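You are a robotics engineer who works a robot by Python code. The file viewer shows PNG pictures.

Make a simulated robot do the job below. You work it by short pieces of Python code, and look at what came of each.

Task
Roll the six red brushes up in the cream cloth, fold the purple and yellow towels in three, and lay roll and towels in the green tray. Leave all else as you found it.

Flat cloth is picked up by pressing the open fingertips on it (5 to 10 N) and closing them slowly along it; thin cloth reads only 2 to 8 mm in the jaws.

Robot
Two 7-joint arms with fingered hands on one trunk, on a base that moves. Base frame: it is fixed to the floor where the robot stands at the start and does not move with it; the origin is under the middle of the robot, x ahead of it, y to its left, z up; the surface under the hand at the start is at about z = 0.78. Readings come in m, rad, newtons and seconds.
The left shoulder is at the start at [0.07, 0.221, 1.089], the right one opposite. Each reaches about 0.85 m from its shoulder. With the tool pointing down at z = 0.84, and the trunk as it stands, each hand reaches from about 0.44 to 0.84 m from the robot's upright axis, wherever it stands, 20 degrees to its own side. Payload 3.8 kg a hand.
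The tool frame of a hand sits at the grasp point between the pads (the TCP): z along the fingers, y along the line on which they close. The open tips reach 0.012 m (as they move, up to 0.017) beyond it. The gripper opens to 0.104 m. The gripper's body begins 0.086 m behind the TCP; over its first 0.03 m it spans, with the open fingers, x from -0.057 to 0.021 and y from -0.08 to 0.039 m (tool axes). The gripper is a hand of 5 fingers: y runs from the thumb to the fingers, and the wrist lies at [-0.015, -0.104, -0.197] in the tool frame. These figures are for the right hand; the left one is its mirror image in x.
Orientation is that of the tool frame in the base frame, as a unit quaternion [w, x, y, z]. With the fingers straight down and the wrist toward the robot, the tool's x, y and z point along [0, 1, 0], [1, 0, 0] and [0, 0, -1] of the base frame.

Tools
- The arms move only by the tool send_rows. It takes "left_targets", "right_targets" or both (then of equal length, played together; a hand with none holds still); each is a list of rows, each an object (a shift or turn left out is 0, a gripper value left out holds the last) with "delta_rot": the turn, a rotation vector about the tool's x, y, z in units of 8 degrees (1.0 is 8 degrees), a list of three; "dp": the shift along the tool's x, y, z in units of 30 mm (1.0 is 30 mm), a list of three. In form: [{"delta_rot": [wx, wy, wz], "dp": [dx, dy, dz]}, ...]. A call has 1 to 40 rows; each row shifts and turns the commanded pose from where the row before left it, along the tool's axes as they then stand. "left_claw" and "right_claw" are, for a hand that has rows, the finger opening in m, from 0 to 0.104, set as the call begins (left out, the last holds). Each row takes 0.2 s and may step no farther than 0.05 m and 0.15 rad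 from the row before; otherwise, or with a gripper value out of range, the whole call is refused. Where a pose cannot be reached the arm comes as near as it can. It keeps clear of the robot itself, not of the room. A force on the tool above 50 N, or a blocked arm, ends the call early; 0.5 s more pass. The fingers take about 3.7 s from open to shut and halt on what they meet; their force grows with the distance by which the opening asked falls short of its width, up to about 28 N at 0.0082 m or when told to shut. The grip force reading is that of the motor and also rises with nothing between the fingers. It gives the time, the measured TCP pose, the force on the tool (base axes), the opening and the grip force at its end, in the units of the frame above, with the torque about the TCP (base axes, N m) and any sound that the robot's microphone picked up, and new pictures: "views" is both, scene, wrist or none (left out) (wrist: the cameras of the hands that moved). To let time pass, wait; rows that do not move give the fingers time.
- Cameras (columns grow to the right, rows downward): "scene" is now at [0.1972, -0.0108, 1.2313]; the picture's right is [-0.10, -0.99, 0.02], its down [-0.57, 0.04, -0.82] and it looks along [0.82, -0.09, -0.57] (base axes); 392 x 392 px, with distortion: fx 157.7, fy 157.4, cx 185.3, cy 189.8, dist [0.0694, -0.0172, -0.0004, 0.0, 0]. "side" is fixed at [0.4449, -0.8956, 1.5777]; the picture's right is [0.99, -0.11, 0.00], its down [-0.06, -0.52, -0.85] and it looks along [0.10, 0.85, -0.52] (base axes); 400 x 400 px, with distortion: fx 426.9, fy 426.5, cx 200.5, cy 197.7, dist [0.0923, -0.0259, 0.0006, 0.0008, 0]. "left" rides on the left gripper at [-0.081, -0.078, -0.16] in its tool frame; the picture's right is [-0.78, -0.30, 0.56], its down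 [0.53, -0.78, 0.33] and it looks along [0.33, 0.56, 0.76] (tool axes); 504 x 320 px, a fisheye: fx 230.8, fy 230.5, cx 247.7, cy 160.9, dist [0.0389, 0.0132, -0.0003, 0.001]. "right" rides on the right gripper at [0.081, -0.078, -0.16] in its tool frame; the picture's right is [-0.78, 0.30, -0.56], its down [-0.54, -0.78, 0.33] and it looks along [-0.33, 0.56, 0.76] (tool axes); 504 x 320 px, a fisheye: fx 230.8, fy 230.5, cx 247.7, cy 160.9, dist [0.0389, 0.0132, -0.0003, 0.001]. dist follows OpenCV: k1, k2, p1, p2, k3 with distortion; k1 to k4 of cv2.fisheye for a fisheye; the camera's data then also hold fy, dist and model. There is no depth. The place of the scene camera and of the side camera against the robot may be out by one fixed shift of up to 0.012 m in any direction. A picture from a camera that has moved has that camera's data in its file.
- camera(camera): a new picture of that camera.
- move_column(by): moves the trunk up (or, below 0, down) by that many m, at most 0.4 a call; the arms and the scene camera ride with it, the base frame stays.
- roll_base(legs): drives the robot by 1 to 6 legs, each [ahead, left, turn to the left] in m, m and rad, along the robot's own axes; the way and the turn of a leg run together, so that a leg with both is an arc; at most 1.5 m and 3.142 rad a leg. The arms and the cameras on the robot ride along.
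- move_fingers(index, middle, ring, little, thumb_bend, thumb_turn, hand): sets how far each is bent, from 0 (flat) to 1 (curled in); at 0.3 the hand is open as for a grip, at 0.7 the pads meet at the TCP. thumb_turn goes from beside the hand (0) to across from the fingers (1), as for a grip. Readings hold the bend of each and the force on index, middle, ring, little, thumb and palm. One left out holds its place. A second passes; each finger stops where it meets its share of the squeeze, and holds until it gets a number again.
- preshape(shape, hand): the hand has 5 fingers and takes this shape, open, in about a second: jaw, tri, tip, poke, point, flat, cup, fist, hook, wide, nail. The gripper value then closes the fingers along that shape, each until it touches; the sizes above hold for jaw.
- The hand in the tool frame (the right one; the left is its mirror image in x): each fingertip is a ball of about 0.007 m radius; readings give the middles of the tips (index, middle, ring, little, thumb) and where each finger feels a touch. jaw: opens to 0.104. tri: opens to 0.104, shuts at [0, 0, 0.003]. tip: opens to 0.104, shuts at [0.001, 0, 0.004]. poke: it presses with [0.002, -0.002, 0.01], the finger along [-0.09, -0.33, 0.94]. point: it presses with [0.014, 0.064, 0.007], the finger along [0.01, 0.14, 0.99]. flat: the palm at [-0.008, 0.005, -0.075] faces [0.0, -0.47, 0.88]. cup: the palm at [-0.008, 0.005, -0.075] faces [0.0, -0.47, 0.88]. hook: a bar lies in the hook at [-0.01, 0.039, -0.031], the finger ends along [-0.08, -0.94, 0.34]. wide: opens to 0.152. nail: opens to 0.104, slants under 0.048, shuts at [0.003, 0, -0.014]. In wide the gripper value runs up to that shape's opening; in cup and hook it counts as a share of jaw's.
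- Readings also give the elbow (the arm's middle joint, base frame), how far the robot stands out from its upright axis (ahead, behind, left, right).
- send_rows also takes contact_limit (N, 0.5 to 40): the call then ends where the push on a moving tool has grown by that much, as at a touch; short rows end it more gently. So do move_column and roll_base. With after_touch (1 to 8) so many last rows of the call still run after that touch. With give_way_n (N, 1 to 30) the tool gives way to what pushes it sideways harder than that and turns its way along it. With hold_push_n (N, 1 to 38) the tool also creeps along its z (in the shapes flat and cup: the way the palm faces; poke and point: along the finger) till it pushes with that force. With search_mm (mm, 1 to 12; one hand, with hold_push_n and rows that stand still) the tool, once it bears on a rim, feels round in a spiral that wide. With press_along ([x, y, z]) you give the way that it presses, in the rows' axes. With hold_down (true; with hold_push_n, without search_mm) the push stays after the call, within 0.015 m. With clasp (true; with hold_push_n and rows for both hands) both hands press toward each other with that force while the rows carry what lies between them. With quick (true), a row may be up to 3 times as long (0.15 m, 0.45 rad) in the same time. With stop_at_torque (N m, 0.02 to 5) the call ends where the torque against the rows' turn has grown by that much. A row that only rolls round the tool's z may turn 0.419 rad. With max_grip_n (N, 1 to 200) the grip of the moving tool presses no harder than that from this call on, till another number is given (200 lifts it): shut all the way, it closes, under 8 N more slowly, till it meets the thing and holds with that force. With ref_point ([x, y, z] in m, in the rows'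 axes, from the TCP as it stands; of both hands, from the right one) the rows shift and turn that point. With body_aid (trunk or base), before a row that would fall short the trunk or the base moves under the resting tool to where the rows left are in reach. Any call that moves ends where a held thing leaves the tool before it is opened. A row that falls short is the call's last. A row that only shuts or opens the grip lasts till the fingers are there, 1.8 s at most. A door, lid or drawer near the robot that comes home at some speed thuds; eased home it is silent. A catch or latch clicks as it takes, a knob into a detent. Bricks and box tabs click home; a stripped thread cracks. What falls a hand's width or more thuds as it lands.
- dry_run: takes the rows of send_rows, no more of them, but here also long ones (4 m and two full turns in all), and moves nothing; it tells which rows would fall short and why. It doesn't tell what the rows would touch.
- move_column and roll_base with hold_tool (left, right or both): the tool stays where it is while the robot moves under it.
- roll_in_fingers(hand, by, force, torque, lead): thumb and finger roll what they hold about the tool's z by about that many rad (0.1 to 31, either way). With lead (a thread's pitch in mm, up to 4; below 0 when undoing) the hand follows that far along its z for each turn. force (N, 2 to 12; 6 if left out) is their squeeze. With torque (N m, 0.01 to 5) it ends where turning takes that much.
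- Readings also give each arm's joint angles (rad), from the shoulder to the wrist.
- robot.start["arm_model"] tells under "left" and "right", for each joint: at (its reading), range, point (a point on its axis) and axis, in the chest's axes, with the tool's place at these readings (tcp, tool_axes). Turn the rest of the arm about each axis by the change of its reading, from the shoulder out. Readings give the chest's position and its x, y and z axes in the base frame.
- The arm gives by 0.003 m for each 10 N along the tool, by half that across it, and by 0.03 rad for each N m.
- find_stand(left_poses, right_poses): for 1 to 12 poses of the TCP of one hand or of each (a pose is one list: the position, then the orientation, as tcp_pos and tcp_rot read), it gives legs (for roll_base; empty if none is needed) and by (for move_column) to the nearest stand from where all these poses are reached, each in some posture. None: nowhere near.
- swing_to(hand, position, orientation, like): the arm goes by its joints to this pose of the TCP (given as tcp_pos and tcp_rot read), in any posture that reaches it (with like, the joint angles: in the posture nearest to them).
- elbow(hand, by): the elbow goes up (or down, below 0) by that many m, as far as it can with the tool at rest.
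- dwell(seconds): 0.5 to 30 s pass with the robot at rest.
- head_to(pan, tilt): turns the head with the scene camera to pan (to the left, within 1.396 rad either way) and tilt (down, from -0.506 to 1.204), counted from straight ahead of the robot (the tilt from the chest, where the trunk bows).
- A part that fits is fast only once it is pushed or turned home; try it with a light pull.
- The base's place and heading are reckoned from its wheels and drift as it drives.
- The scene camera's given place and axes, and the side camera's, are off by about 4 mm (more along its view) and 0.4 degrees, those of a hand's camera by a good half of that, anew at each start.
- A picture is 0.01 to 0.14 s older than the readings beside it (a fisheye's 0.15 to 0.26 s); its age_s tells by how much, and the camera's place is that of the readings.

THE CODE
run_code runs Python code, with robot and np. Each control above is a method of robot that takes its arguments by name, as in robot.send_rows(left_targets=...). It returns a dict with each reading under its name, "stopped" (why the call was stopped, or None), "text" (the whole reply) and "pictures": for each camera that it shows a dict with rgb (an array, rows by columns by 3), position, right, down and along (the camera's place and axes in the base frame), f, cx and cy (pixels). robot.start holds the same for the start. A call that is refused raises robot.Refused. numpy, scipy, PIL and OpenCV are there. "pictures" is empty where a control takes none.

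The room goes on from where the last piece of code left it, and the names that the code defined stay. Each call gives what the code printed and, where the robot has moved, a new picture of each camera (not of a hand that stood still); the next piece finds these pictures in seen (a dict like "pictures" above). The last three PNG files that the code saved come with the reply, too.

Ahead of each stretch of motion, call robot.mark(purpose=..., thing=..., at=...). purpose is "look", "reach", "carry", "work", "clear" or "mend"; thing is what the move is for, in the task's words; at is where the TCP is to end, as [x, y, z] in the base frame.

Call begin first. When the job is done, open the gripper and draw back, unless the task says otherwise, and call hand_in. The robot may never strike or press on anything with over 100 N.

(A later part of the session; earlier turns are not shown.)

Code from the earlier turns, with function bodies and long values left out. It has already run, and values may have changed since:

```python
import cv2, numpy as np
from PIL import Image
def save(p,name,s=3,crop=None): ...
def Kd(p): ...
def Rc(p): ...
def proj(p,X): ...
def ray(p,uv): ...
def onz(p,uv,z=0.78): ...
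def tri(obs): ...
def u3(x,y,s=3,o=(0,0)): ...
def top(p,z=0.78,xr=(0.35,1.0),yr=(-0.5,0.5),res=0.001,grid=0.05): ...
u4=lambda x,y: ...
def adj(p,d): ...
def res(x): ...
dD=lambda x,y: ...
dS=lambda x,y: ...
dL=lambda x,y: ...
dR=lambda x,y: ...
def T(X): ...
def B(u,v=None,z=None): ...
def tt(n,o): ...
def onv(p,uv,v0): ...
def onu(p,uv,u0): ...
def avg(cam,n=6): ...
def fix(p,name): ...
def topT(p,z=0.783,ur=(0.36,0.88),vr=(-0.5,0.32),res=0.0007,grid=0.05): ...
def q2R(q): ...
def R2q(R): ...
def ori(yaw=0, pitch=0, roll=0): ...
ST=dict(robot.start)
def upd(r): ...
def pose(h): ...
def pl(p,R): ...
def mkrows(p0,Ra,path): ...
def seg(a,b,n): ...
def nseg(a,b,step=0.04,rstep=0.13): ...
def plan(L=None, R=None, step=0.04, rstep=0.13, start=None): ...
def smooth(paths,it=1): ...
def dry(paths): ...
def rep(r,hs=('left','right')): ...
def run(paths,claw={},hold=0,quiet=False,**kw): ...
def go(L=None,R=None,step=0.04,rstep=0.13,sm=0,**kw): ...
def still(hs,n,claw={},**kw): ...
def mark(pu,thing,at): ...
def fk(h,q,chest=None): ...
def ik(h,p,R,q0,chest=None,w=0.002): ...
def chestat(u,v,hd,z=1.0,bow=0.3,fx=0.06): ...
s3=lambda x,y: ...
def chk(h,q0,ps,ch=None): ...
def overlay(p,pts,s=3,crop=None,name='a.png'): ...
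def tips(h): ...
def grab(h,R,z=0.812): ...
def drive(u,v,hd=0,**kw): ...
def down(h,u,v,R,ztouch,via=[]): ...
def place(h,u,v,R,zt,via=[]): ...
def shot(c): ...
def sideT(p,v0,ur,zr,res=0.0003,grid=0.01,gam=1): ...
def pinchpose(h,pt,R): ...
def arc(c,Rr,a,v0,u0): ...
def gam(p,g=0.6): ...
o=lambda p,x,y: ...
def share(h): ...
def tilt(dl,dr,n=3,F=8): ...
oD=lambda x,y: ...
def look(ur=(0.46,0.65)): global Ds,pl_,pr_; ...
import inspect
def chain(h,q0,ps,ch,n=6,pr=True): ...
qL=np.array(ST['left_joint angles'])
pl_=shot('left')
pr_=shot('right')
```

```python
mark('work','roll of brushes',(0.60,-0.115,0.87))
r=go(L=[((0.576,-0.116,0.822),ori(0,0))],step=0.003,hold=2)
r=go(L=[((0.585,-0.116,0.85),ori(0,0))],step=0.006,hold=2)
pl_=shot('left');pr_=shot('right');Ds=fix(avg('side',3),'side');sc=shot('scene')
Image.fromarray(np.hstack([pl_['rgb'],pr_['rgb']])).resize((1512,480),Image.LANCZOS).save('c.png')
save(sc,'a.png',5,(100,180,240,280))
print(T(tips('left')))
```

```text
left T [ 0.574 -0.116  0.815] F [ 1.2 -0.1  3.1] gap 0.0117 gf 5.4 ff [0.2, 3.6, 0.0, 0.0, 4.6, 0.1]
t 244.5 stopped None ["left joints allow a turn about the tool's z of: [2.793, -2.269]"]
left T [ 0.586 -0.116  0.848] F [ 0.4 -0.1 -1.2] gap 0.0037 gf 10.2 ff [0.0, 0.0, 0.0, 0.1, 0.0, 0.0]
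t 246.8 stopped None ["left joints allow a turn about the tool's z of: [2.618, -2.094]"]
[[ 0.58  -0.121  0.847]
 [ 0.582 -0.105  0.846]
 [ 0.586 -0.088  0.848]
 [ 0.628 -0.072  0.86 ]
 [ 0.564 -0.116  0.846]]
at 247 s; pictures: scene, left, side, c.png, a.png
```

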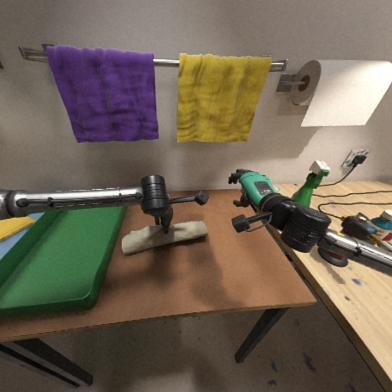

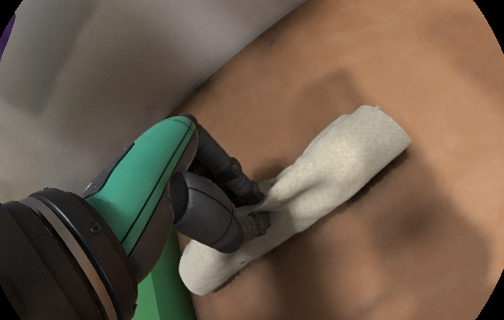

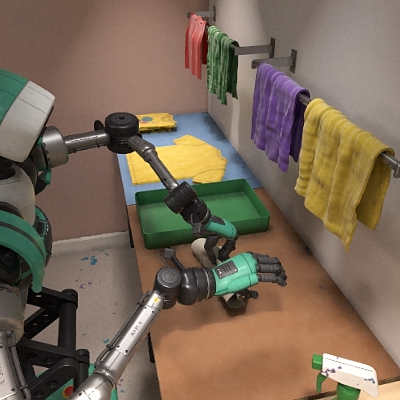

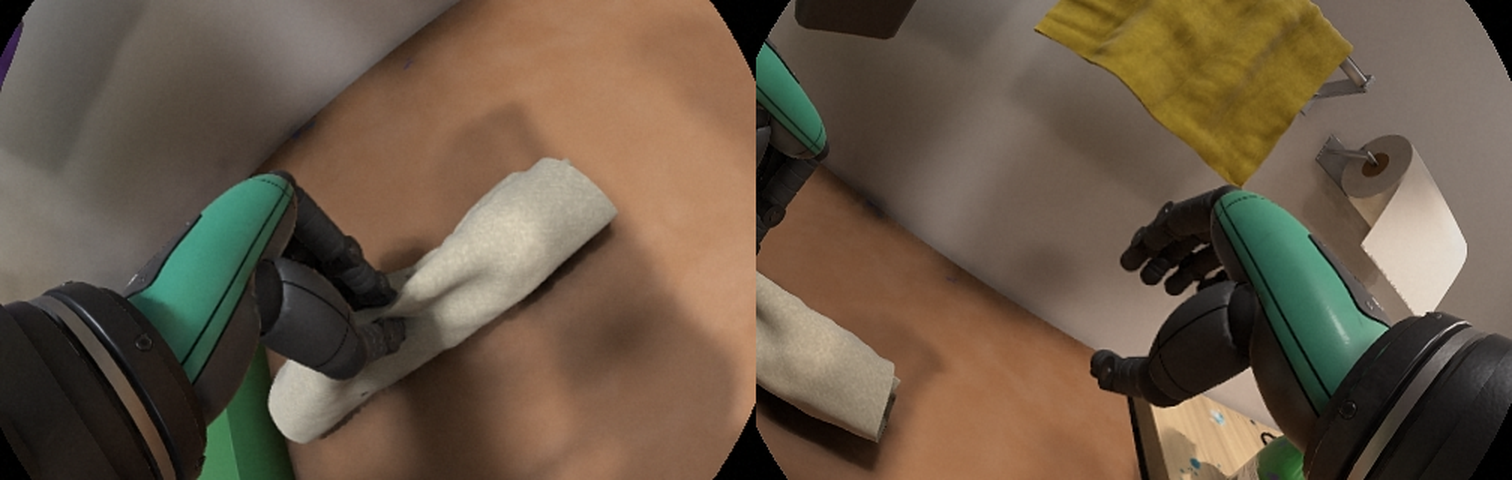

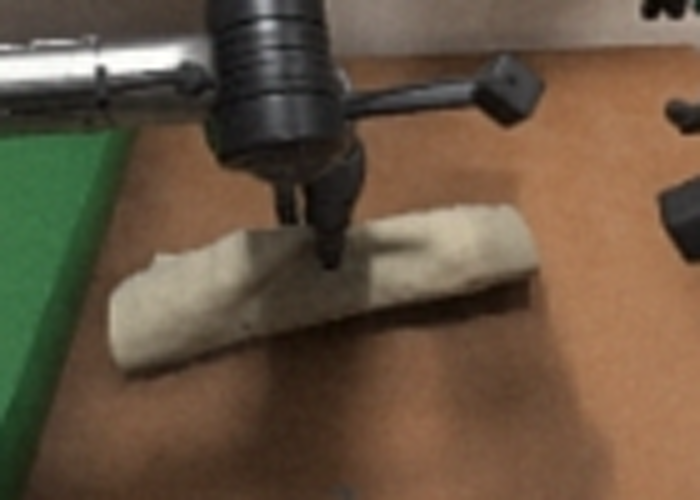

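```python
pl_=fix(avg('left',4),'left');pr_=fix(avg('right',4),'right');sc=fix(avg('scene',4),'scene');Ds=fix(avg('side',4),'side')
save(gam(pl_,0.8),'a.png',4,(160,80,440,310))
save(gam(pr_,0.8),'b.png',7,(0,160,130,320))
save(gam(Ds,0.8),'c.png',9,(180,225,270,330))
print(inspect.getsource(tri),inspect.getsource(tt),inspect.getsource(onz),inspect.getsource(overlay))
```

```text
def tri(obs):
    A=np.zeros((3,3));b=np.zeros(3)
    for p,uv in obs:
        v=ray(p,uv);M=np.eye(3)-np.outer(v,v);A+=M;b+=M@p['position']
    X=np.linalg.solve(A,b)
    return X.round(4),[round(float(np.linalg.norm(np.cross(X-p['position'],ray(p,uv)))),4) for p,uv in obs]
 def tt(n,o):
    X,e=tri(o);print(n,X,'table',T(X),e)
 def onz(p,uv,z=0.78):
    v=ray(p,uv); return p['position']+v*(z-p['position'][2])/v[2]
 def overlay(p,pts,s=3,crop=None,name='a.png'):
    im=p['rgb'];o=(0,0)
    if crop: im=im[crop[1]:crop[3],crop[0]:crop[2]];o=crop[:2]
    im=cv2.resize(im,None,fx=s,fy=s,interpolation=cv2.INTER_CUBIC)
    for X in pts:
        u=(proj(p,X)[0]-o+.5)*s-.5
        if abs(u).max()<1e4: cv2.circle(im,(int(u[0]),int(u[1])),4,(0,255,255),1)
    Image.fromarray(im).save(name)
at 247 s; pictures: a.png, b.png, c.png
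```

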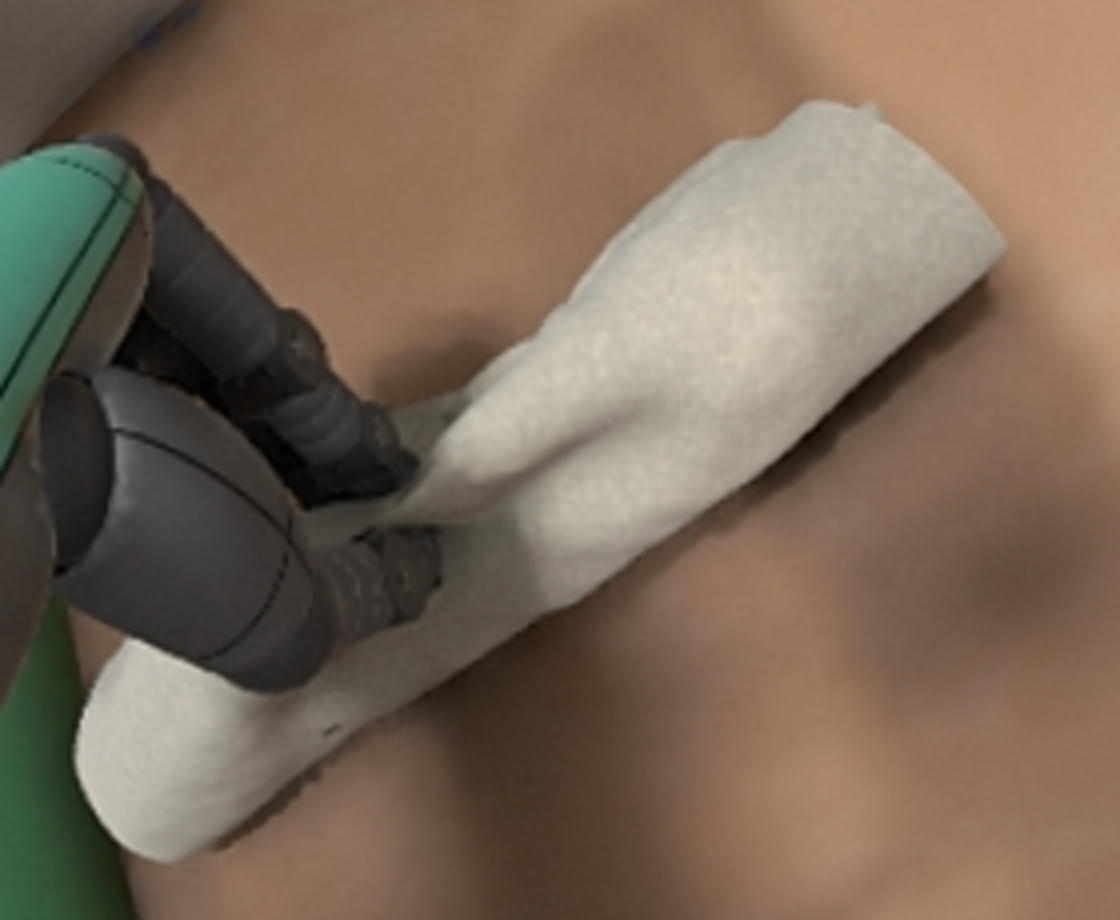

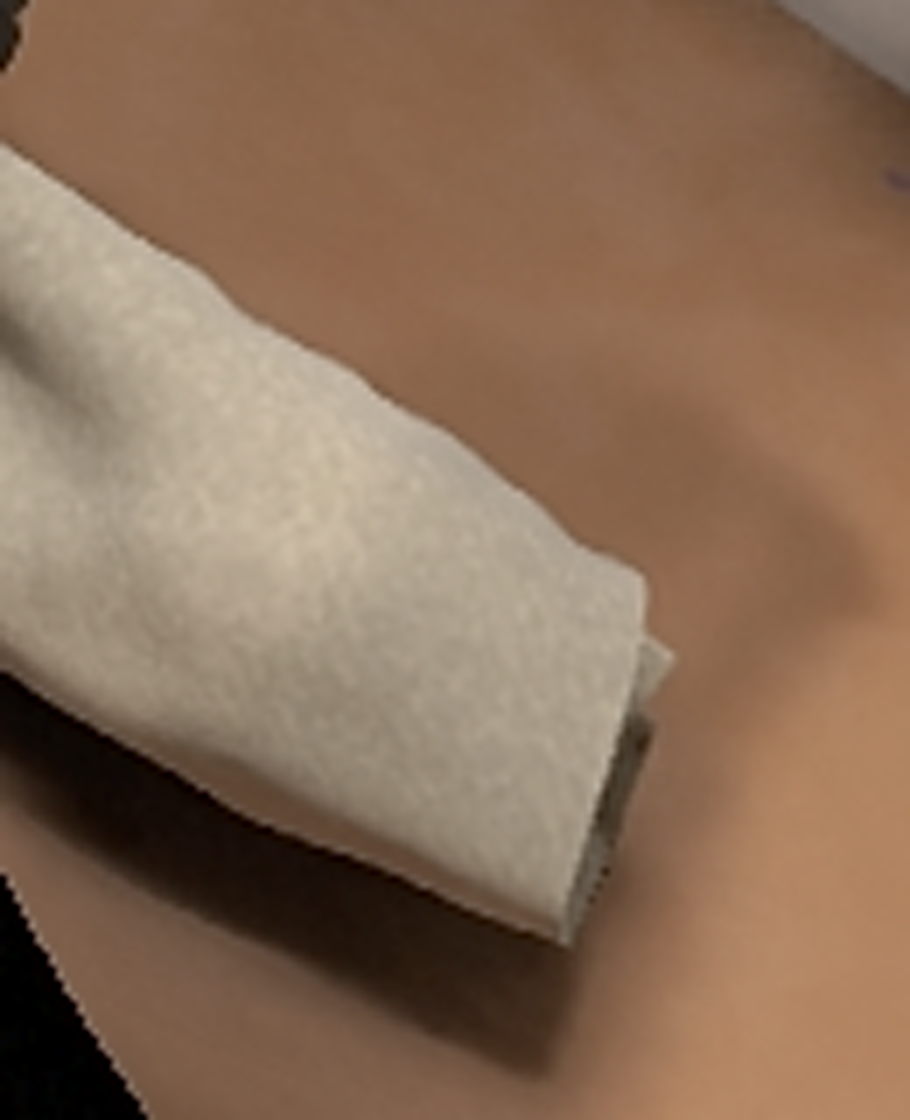

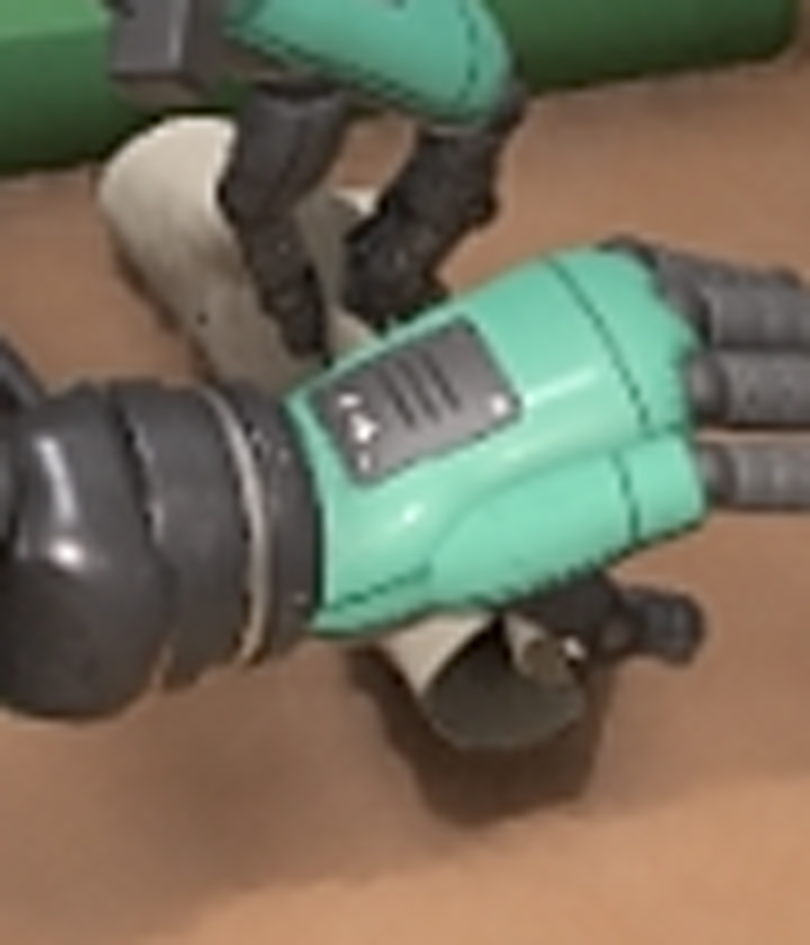

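```python
mark('work','roll of brushes',(0.755,-0.116,0.83))
r=go(L=[((0.595,-0.116,0.860),ori(0,0)),((0.62,-0.116,0.866),ori(0,0))],step=0.006,hold=3)
pl_=fix(avg('left',3),'left');pr_=fix(avg('right',3),'right');sc=fix(avg('scene',3),'scene');Ds=fix(avg('side',3),'side')
save(gam(pl_,0.8),'a.png',4,(160,80,440,310))
save(gam(sc,0.8),'b.png',7,(100,180,240,280))
save(gam(pr_,0.8),'c.png',5,(0,120,170,320))
print(ST['left_torque'],ST['left_force'])
```

```text
left T [ 0.62  -0.117  0.867] F [ 0.3 -0.2 -1.3] gap 0.0028 gf 9.9 ff [0.0, 0.0, 0.0, 0.1, 0.0, 0.0]
t 249.1 stopped None ["left joints allow a turn about the tool's z of: [2.269, -1.745]"]
[0.03, 0.04, 0.01] [0.3, -0.2, -1.3]
at 249 s; pictures: scene, left, side, a.png, b.png, c.png
```

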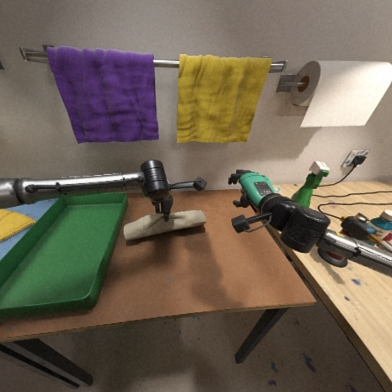

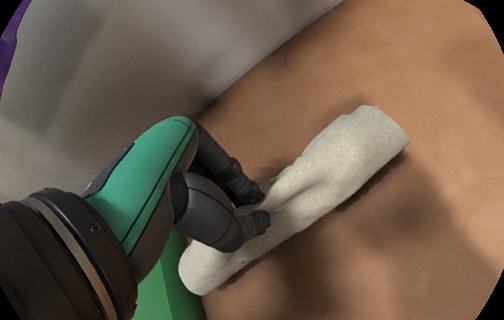

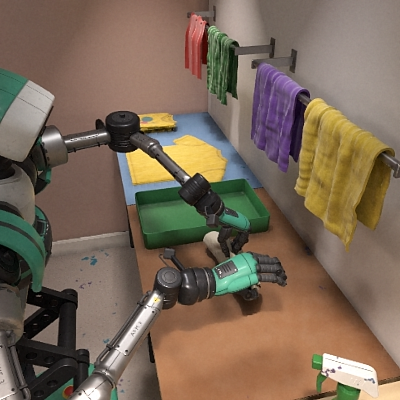

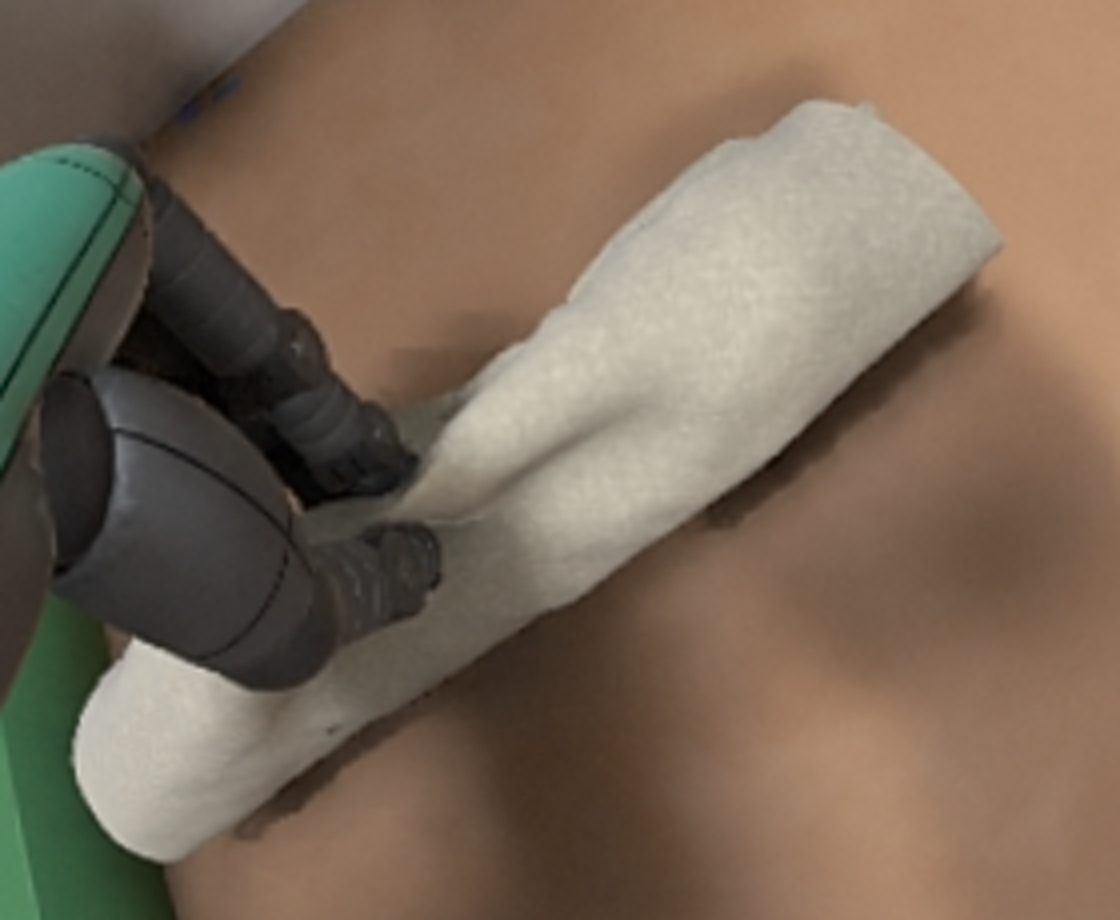

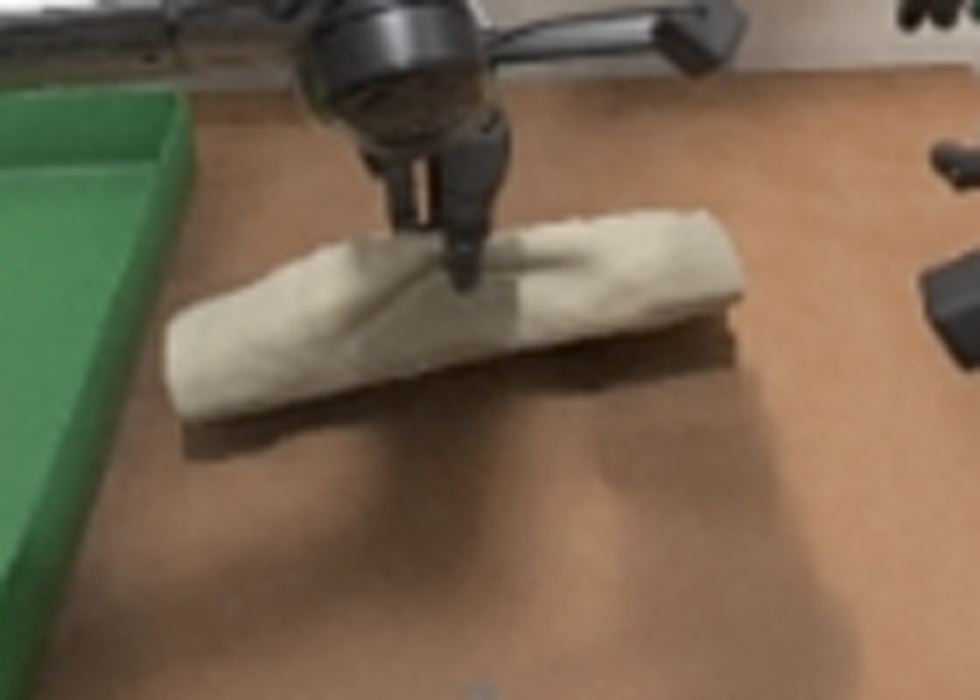

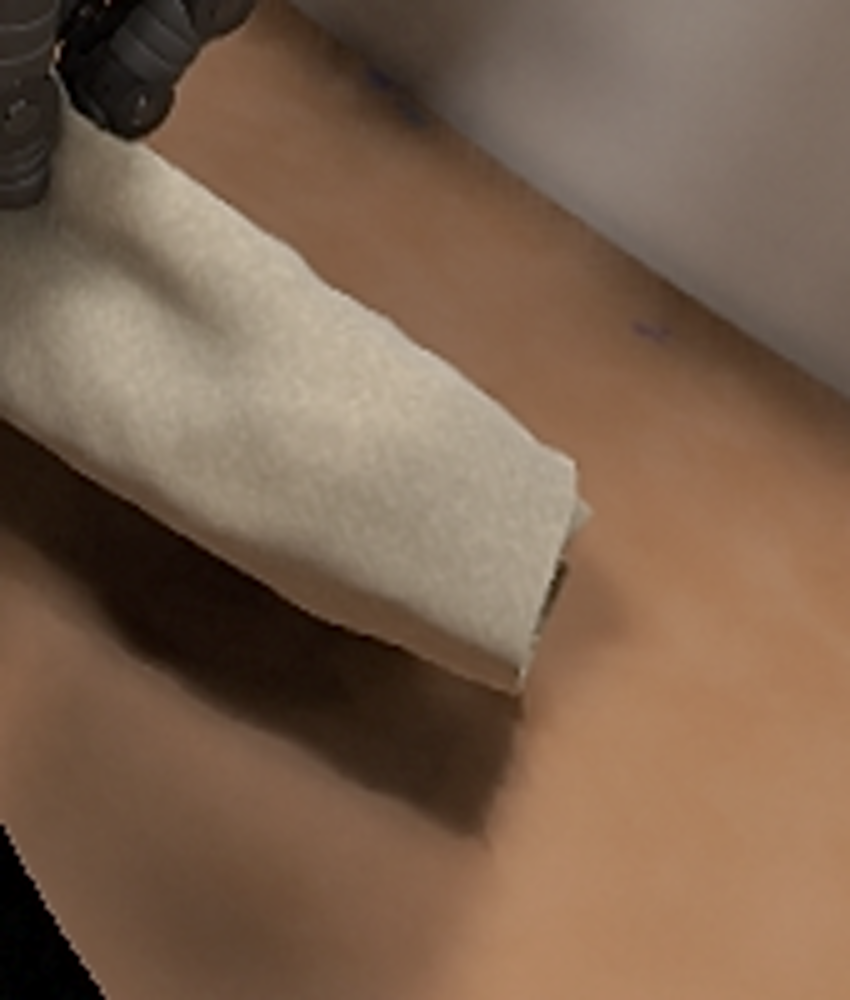

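```python
o1=ori(-3,6,4)
pa=plan(L=[((0.675,-0.116,0.863),o1,0.012),((0.728,-0.116,0.838),o1,0.007),((0.742,-0.116,0.822),o1,0.005)])
print(dry(pa)[:600])
r=run(smooth(pa,1),hold=2)
pl_=fix(avg('left',3),'left');pr_=fix(avg('right',3),'right');sc=fix(avg('scene',3),'scene');Ds=fix(avg('side',3),'side')
save(gam(pl_,0.8),'a.png',4,(160,80,440,310))
save(gam(Ds,0.9),'b.png',8,(220,200,340,330))
save(gam(pr_,0.8),'c.png',4,(0,60,240,280))
```

```text
every row is in reach
left fingertips at the last pose, as now bent (base frame): [[0.745, -0.026, 0.819], [0.747, -0.01, 0.82], [0.747, 0.006, 0.824], [0.789, 0.025, 0.841], [0.731, -0.022, 0.817]]
left T [ 0.741 -0.117  0.824] F [-1.4 -0.2  4.4] gap 0.0046 gf 10.2 ff [0.0, 0.0, 0.0, 0.0, 5.1, 0.1]
t 253.7 stopped None ["left joints allow a turn about the tool's z of: [1.047, -0.698]"]
at 254 s; pictures: scene, left, side, a.png, b.png, c.png
```

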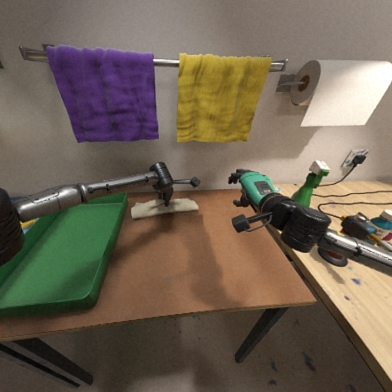

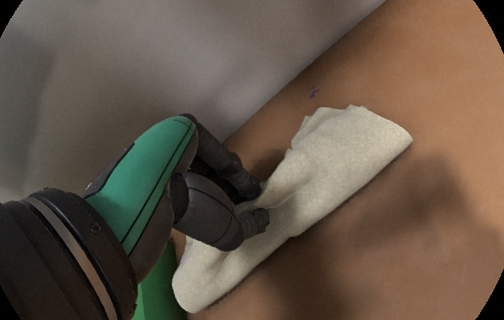

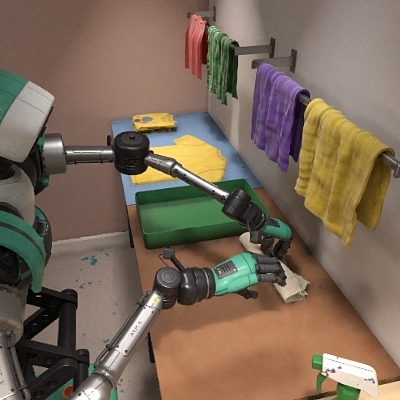

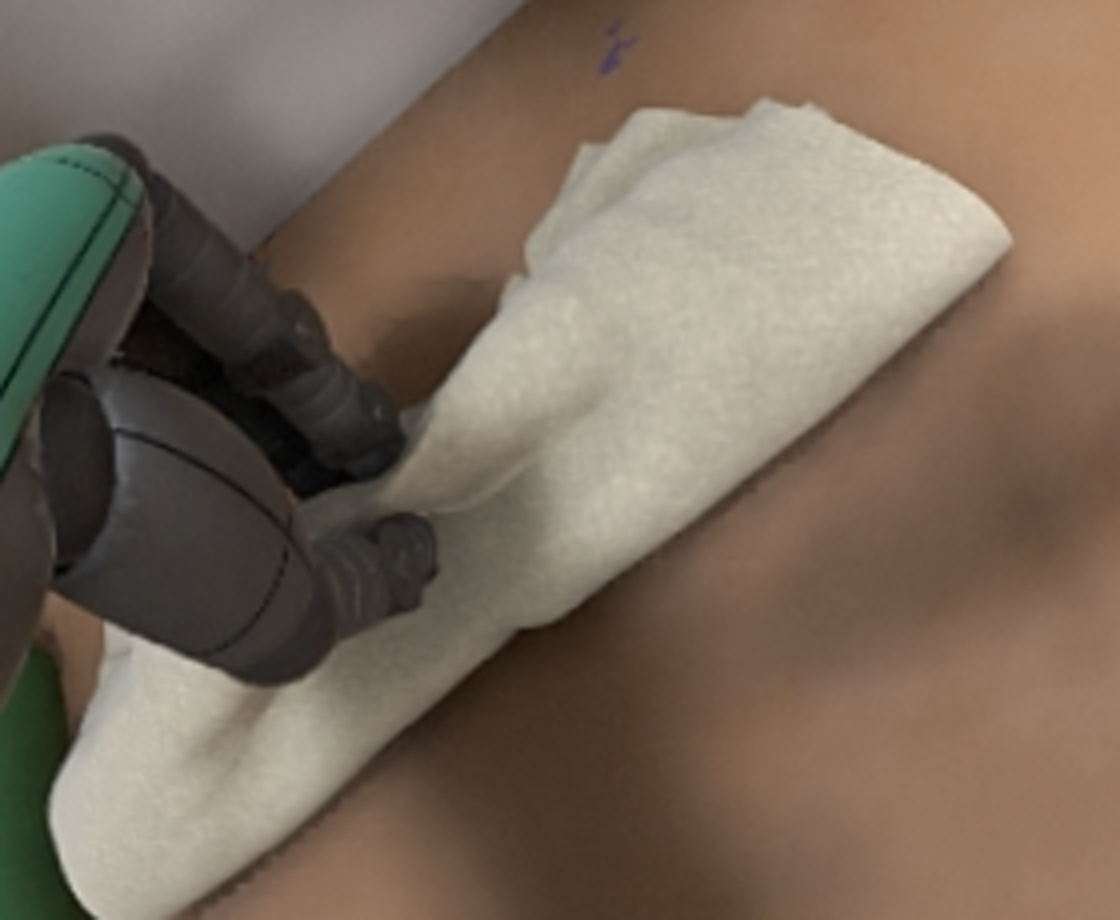

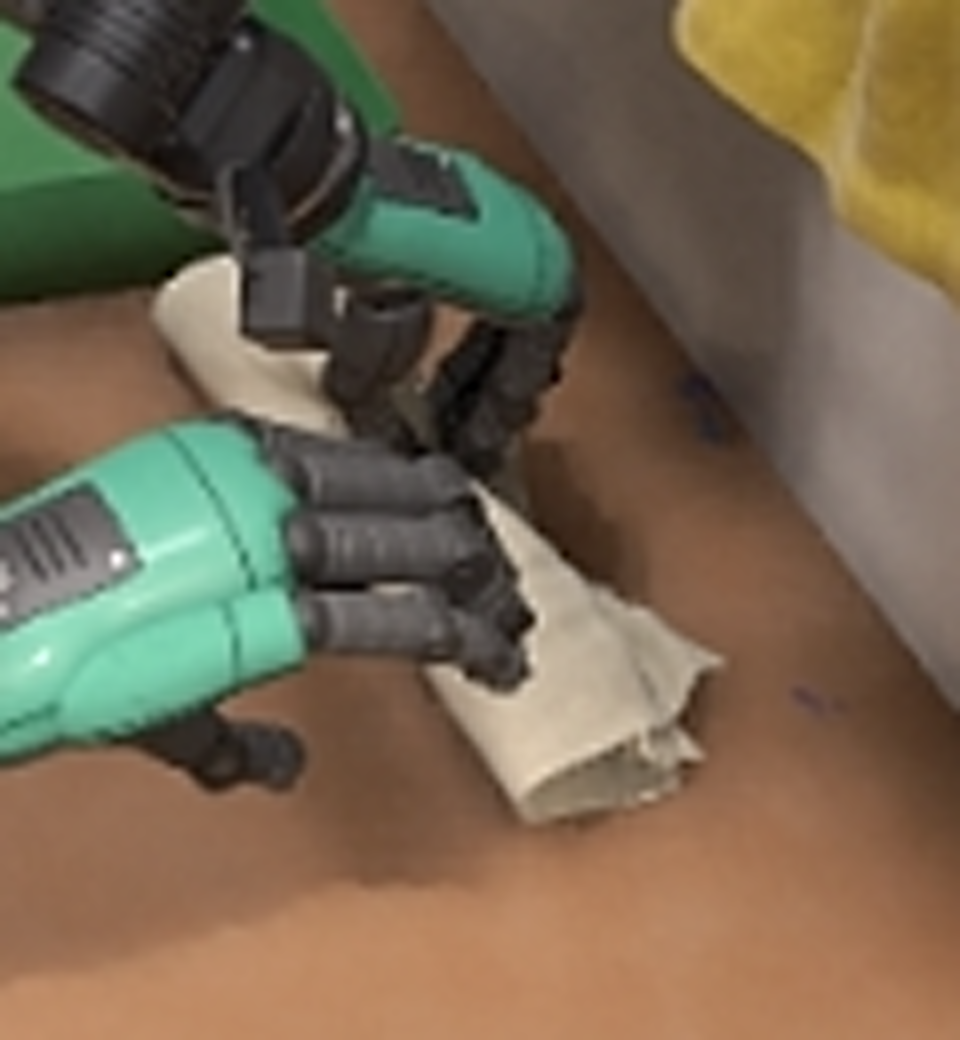

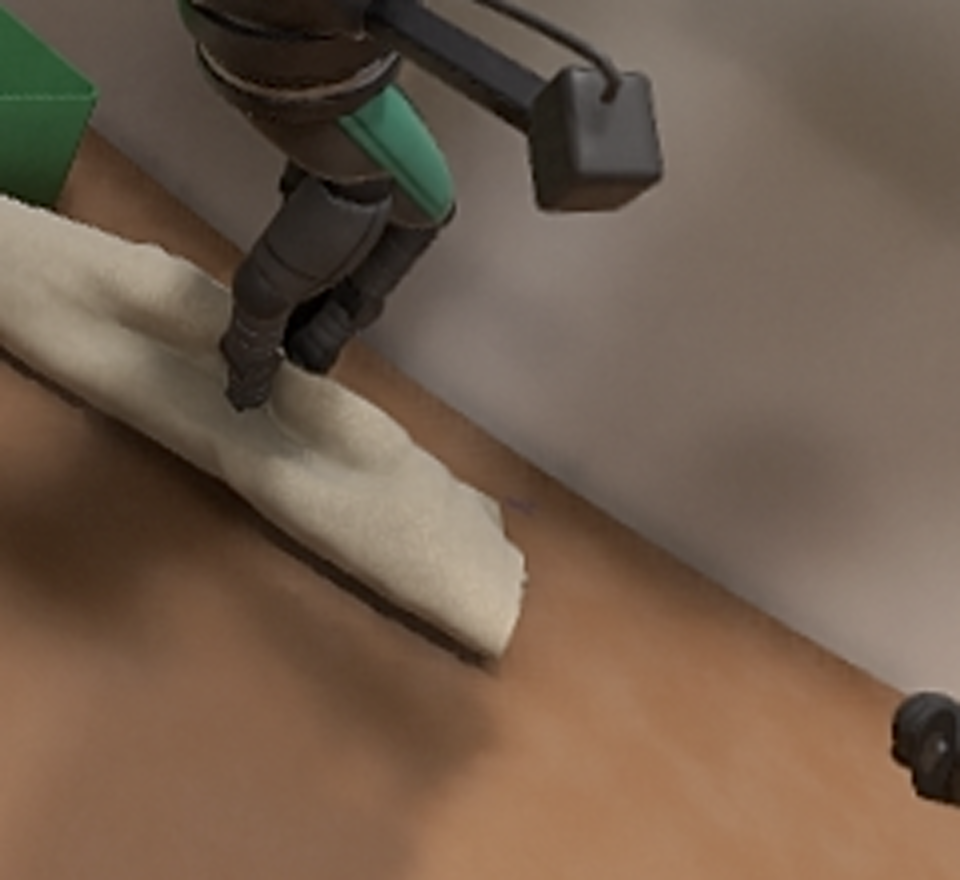

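```python
mark('clear','roll of brushes',(0.70,-0.08,0.89))
r=go(L=[((0.742,-0.116,0.829),o1)],step=0.002,claw={'left':0.045},hold=2,quiet=True)
r=go(L=[((0.738,-0.114,0.86),ori(0,10)),((0.72,-0.10,0.895),ori(0,20))],step=0.012,hold=1)
pl_=fix(avg('left',3),'left');pr_=fix(avg('right',3),'right');sc=fix(avg('scene',3),'scene');Ds=fix(avg('side',3),'side')
Image.fromarray(np.vstack([topT(pl_,0.800,(0.66,0.83),(-0.28,0.06),0.0003,0.01),topT(pr_,0.795,(0.66,0.83),(-0.28,0.06),0.0003,0.01)])).save('a.png')
Image.fromarray(sideT(gam(Ds,1.2),-0.243,(0.66,0.83),(0.76,0.87),0.00016,0.01)).save('b.png')
```

```text
left T [ 0.72  -0.099  0.896] F [ 0.4 -0.2 -0.2] gap 0.0437 gf 0.0 ff [0.0, 0.1, 0.1, 0.1, 0.0, 0.1]
t 257.2 stopped None ["left joints allow a turn about the tool's z of: [0.698, -1.396]"]
at 257 s; pictures: scene, left, side, a.png, b.png
```

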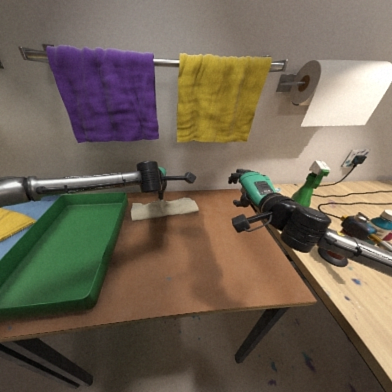

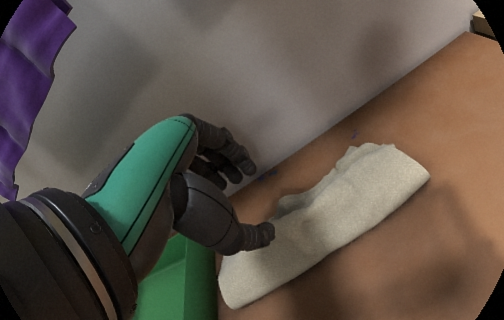

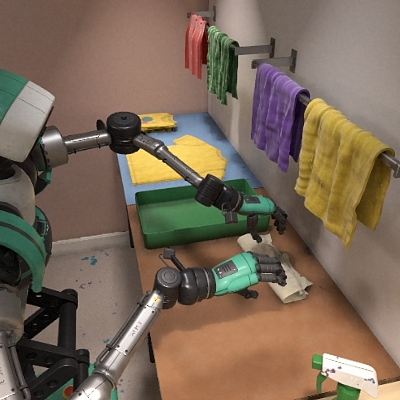

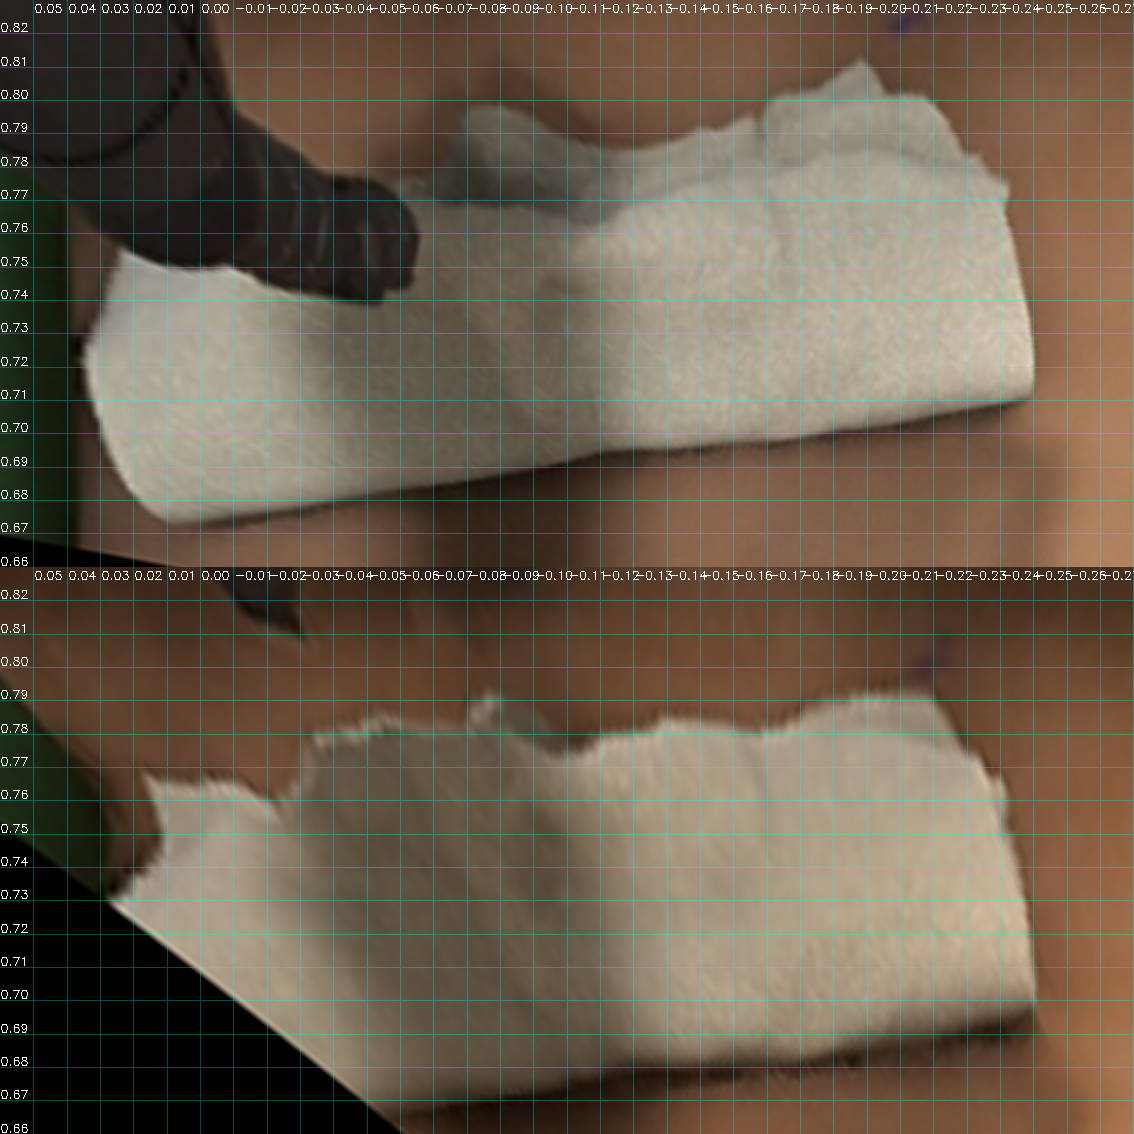

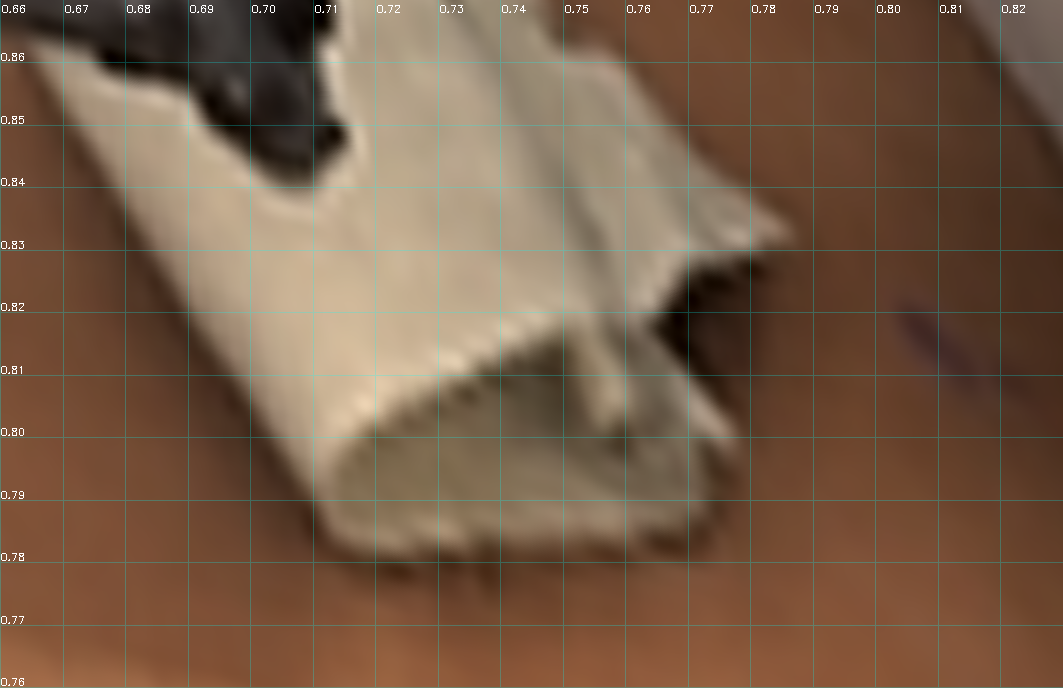

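```python
mark('mend','cream cloth',(0.765,-0.03,0.86))
drive(0.095,-0.111)
oL=ori(-8,0);oR=ori(20,0)
pa=plan(L=[((0.775,-0.05,0.885),ori(-5,8)),((0.765,-0.03,0.86),oL)],R=[((0.745,-0.25,0.90),ori(14,18)),((0.785,-0.19,0.856),oR)],step=0.02)
print(dry(pa)[:300])
r=run(smooth(pa,1),claw={'left':0.03,'right':0.03},hold=1)
look((0.66,0.85))
Image.fromarray(np.hstack([pl_['rgb'],pr_['rgb']])).resize((1764,560),Image.LANCZOS).save('c.png')
```

```text
left T [ 0.784 -0.099  0.895] F [ 0.8 -0.3  0.1] gap 0.0437 gf 0.0 ff [0.0, 0.0, 0.0, 0.1, 0.0, 0.0]
right T [ 0.674 -0.329  0.95 ] F [ 0.8 -0.3  0.1] gap 0.0485 gf 0.0 ff [0.0, 0.0, 0.0, 0.0, 0.0, 0.1]
t 259.1 stopped None []
base [ 0.098 -0.112  0.   ] 0.20574711621378386
every row is in reach
left fingertips at the last pose, as now bent (base frame): [[0.792, 0.061, 0.856], [0.793, 0.078, 0.856], [0.793, 0.094, 0.86], [0.796, 0.11, 0.873], [0.732, 0.068, 0.856]]
right fingertips at the last pose, as now bent (base frame): [[0.829, -0.069, 0.851], [0.837, -0.084, 0.
left T [ 0.765 -0.03   0.86 ] F [ 0.4 -0.5 -0.1] gap 0.0294 gf 0.0 ff [0.0, 0.0, 0.0, 0.0, 0.1, 0.0]
right T [ 0.785 -0.19   0.855] F [ 0.   0.1 -0.1] gap 0.0292 gf 0.0 ff [0.1, 0.0, 0.0, 0.0, 0.0, 0.1]
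t 261.8 stopped None ["left joints allow a turn about the tool's z of: [1.396, -1.571]", "right joints allow a turn about the tool's z of: [1.571, -1.047]"]
at 262 s; pictures: scene, right, left, side, a.png, b.png, c.png
```

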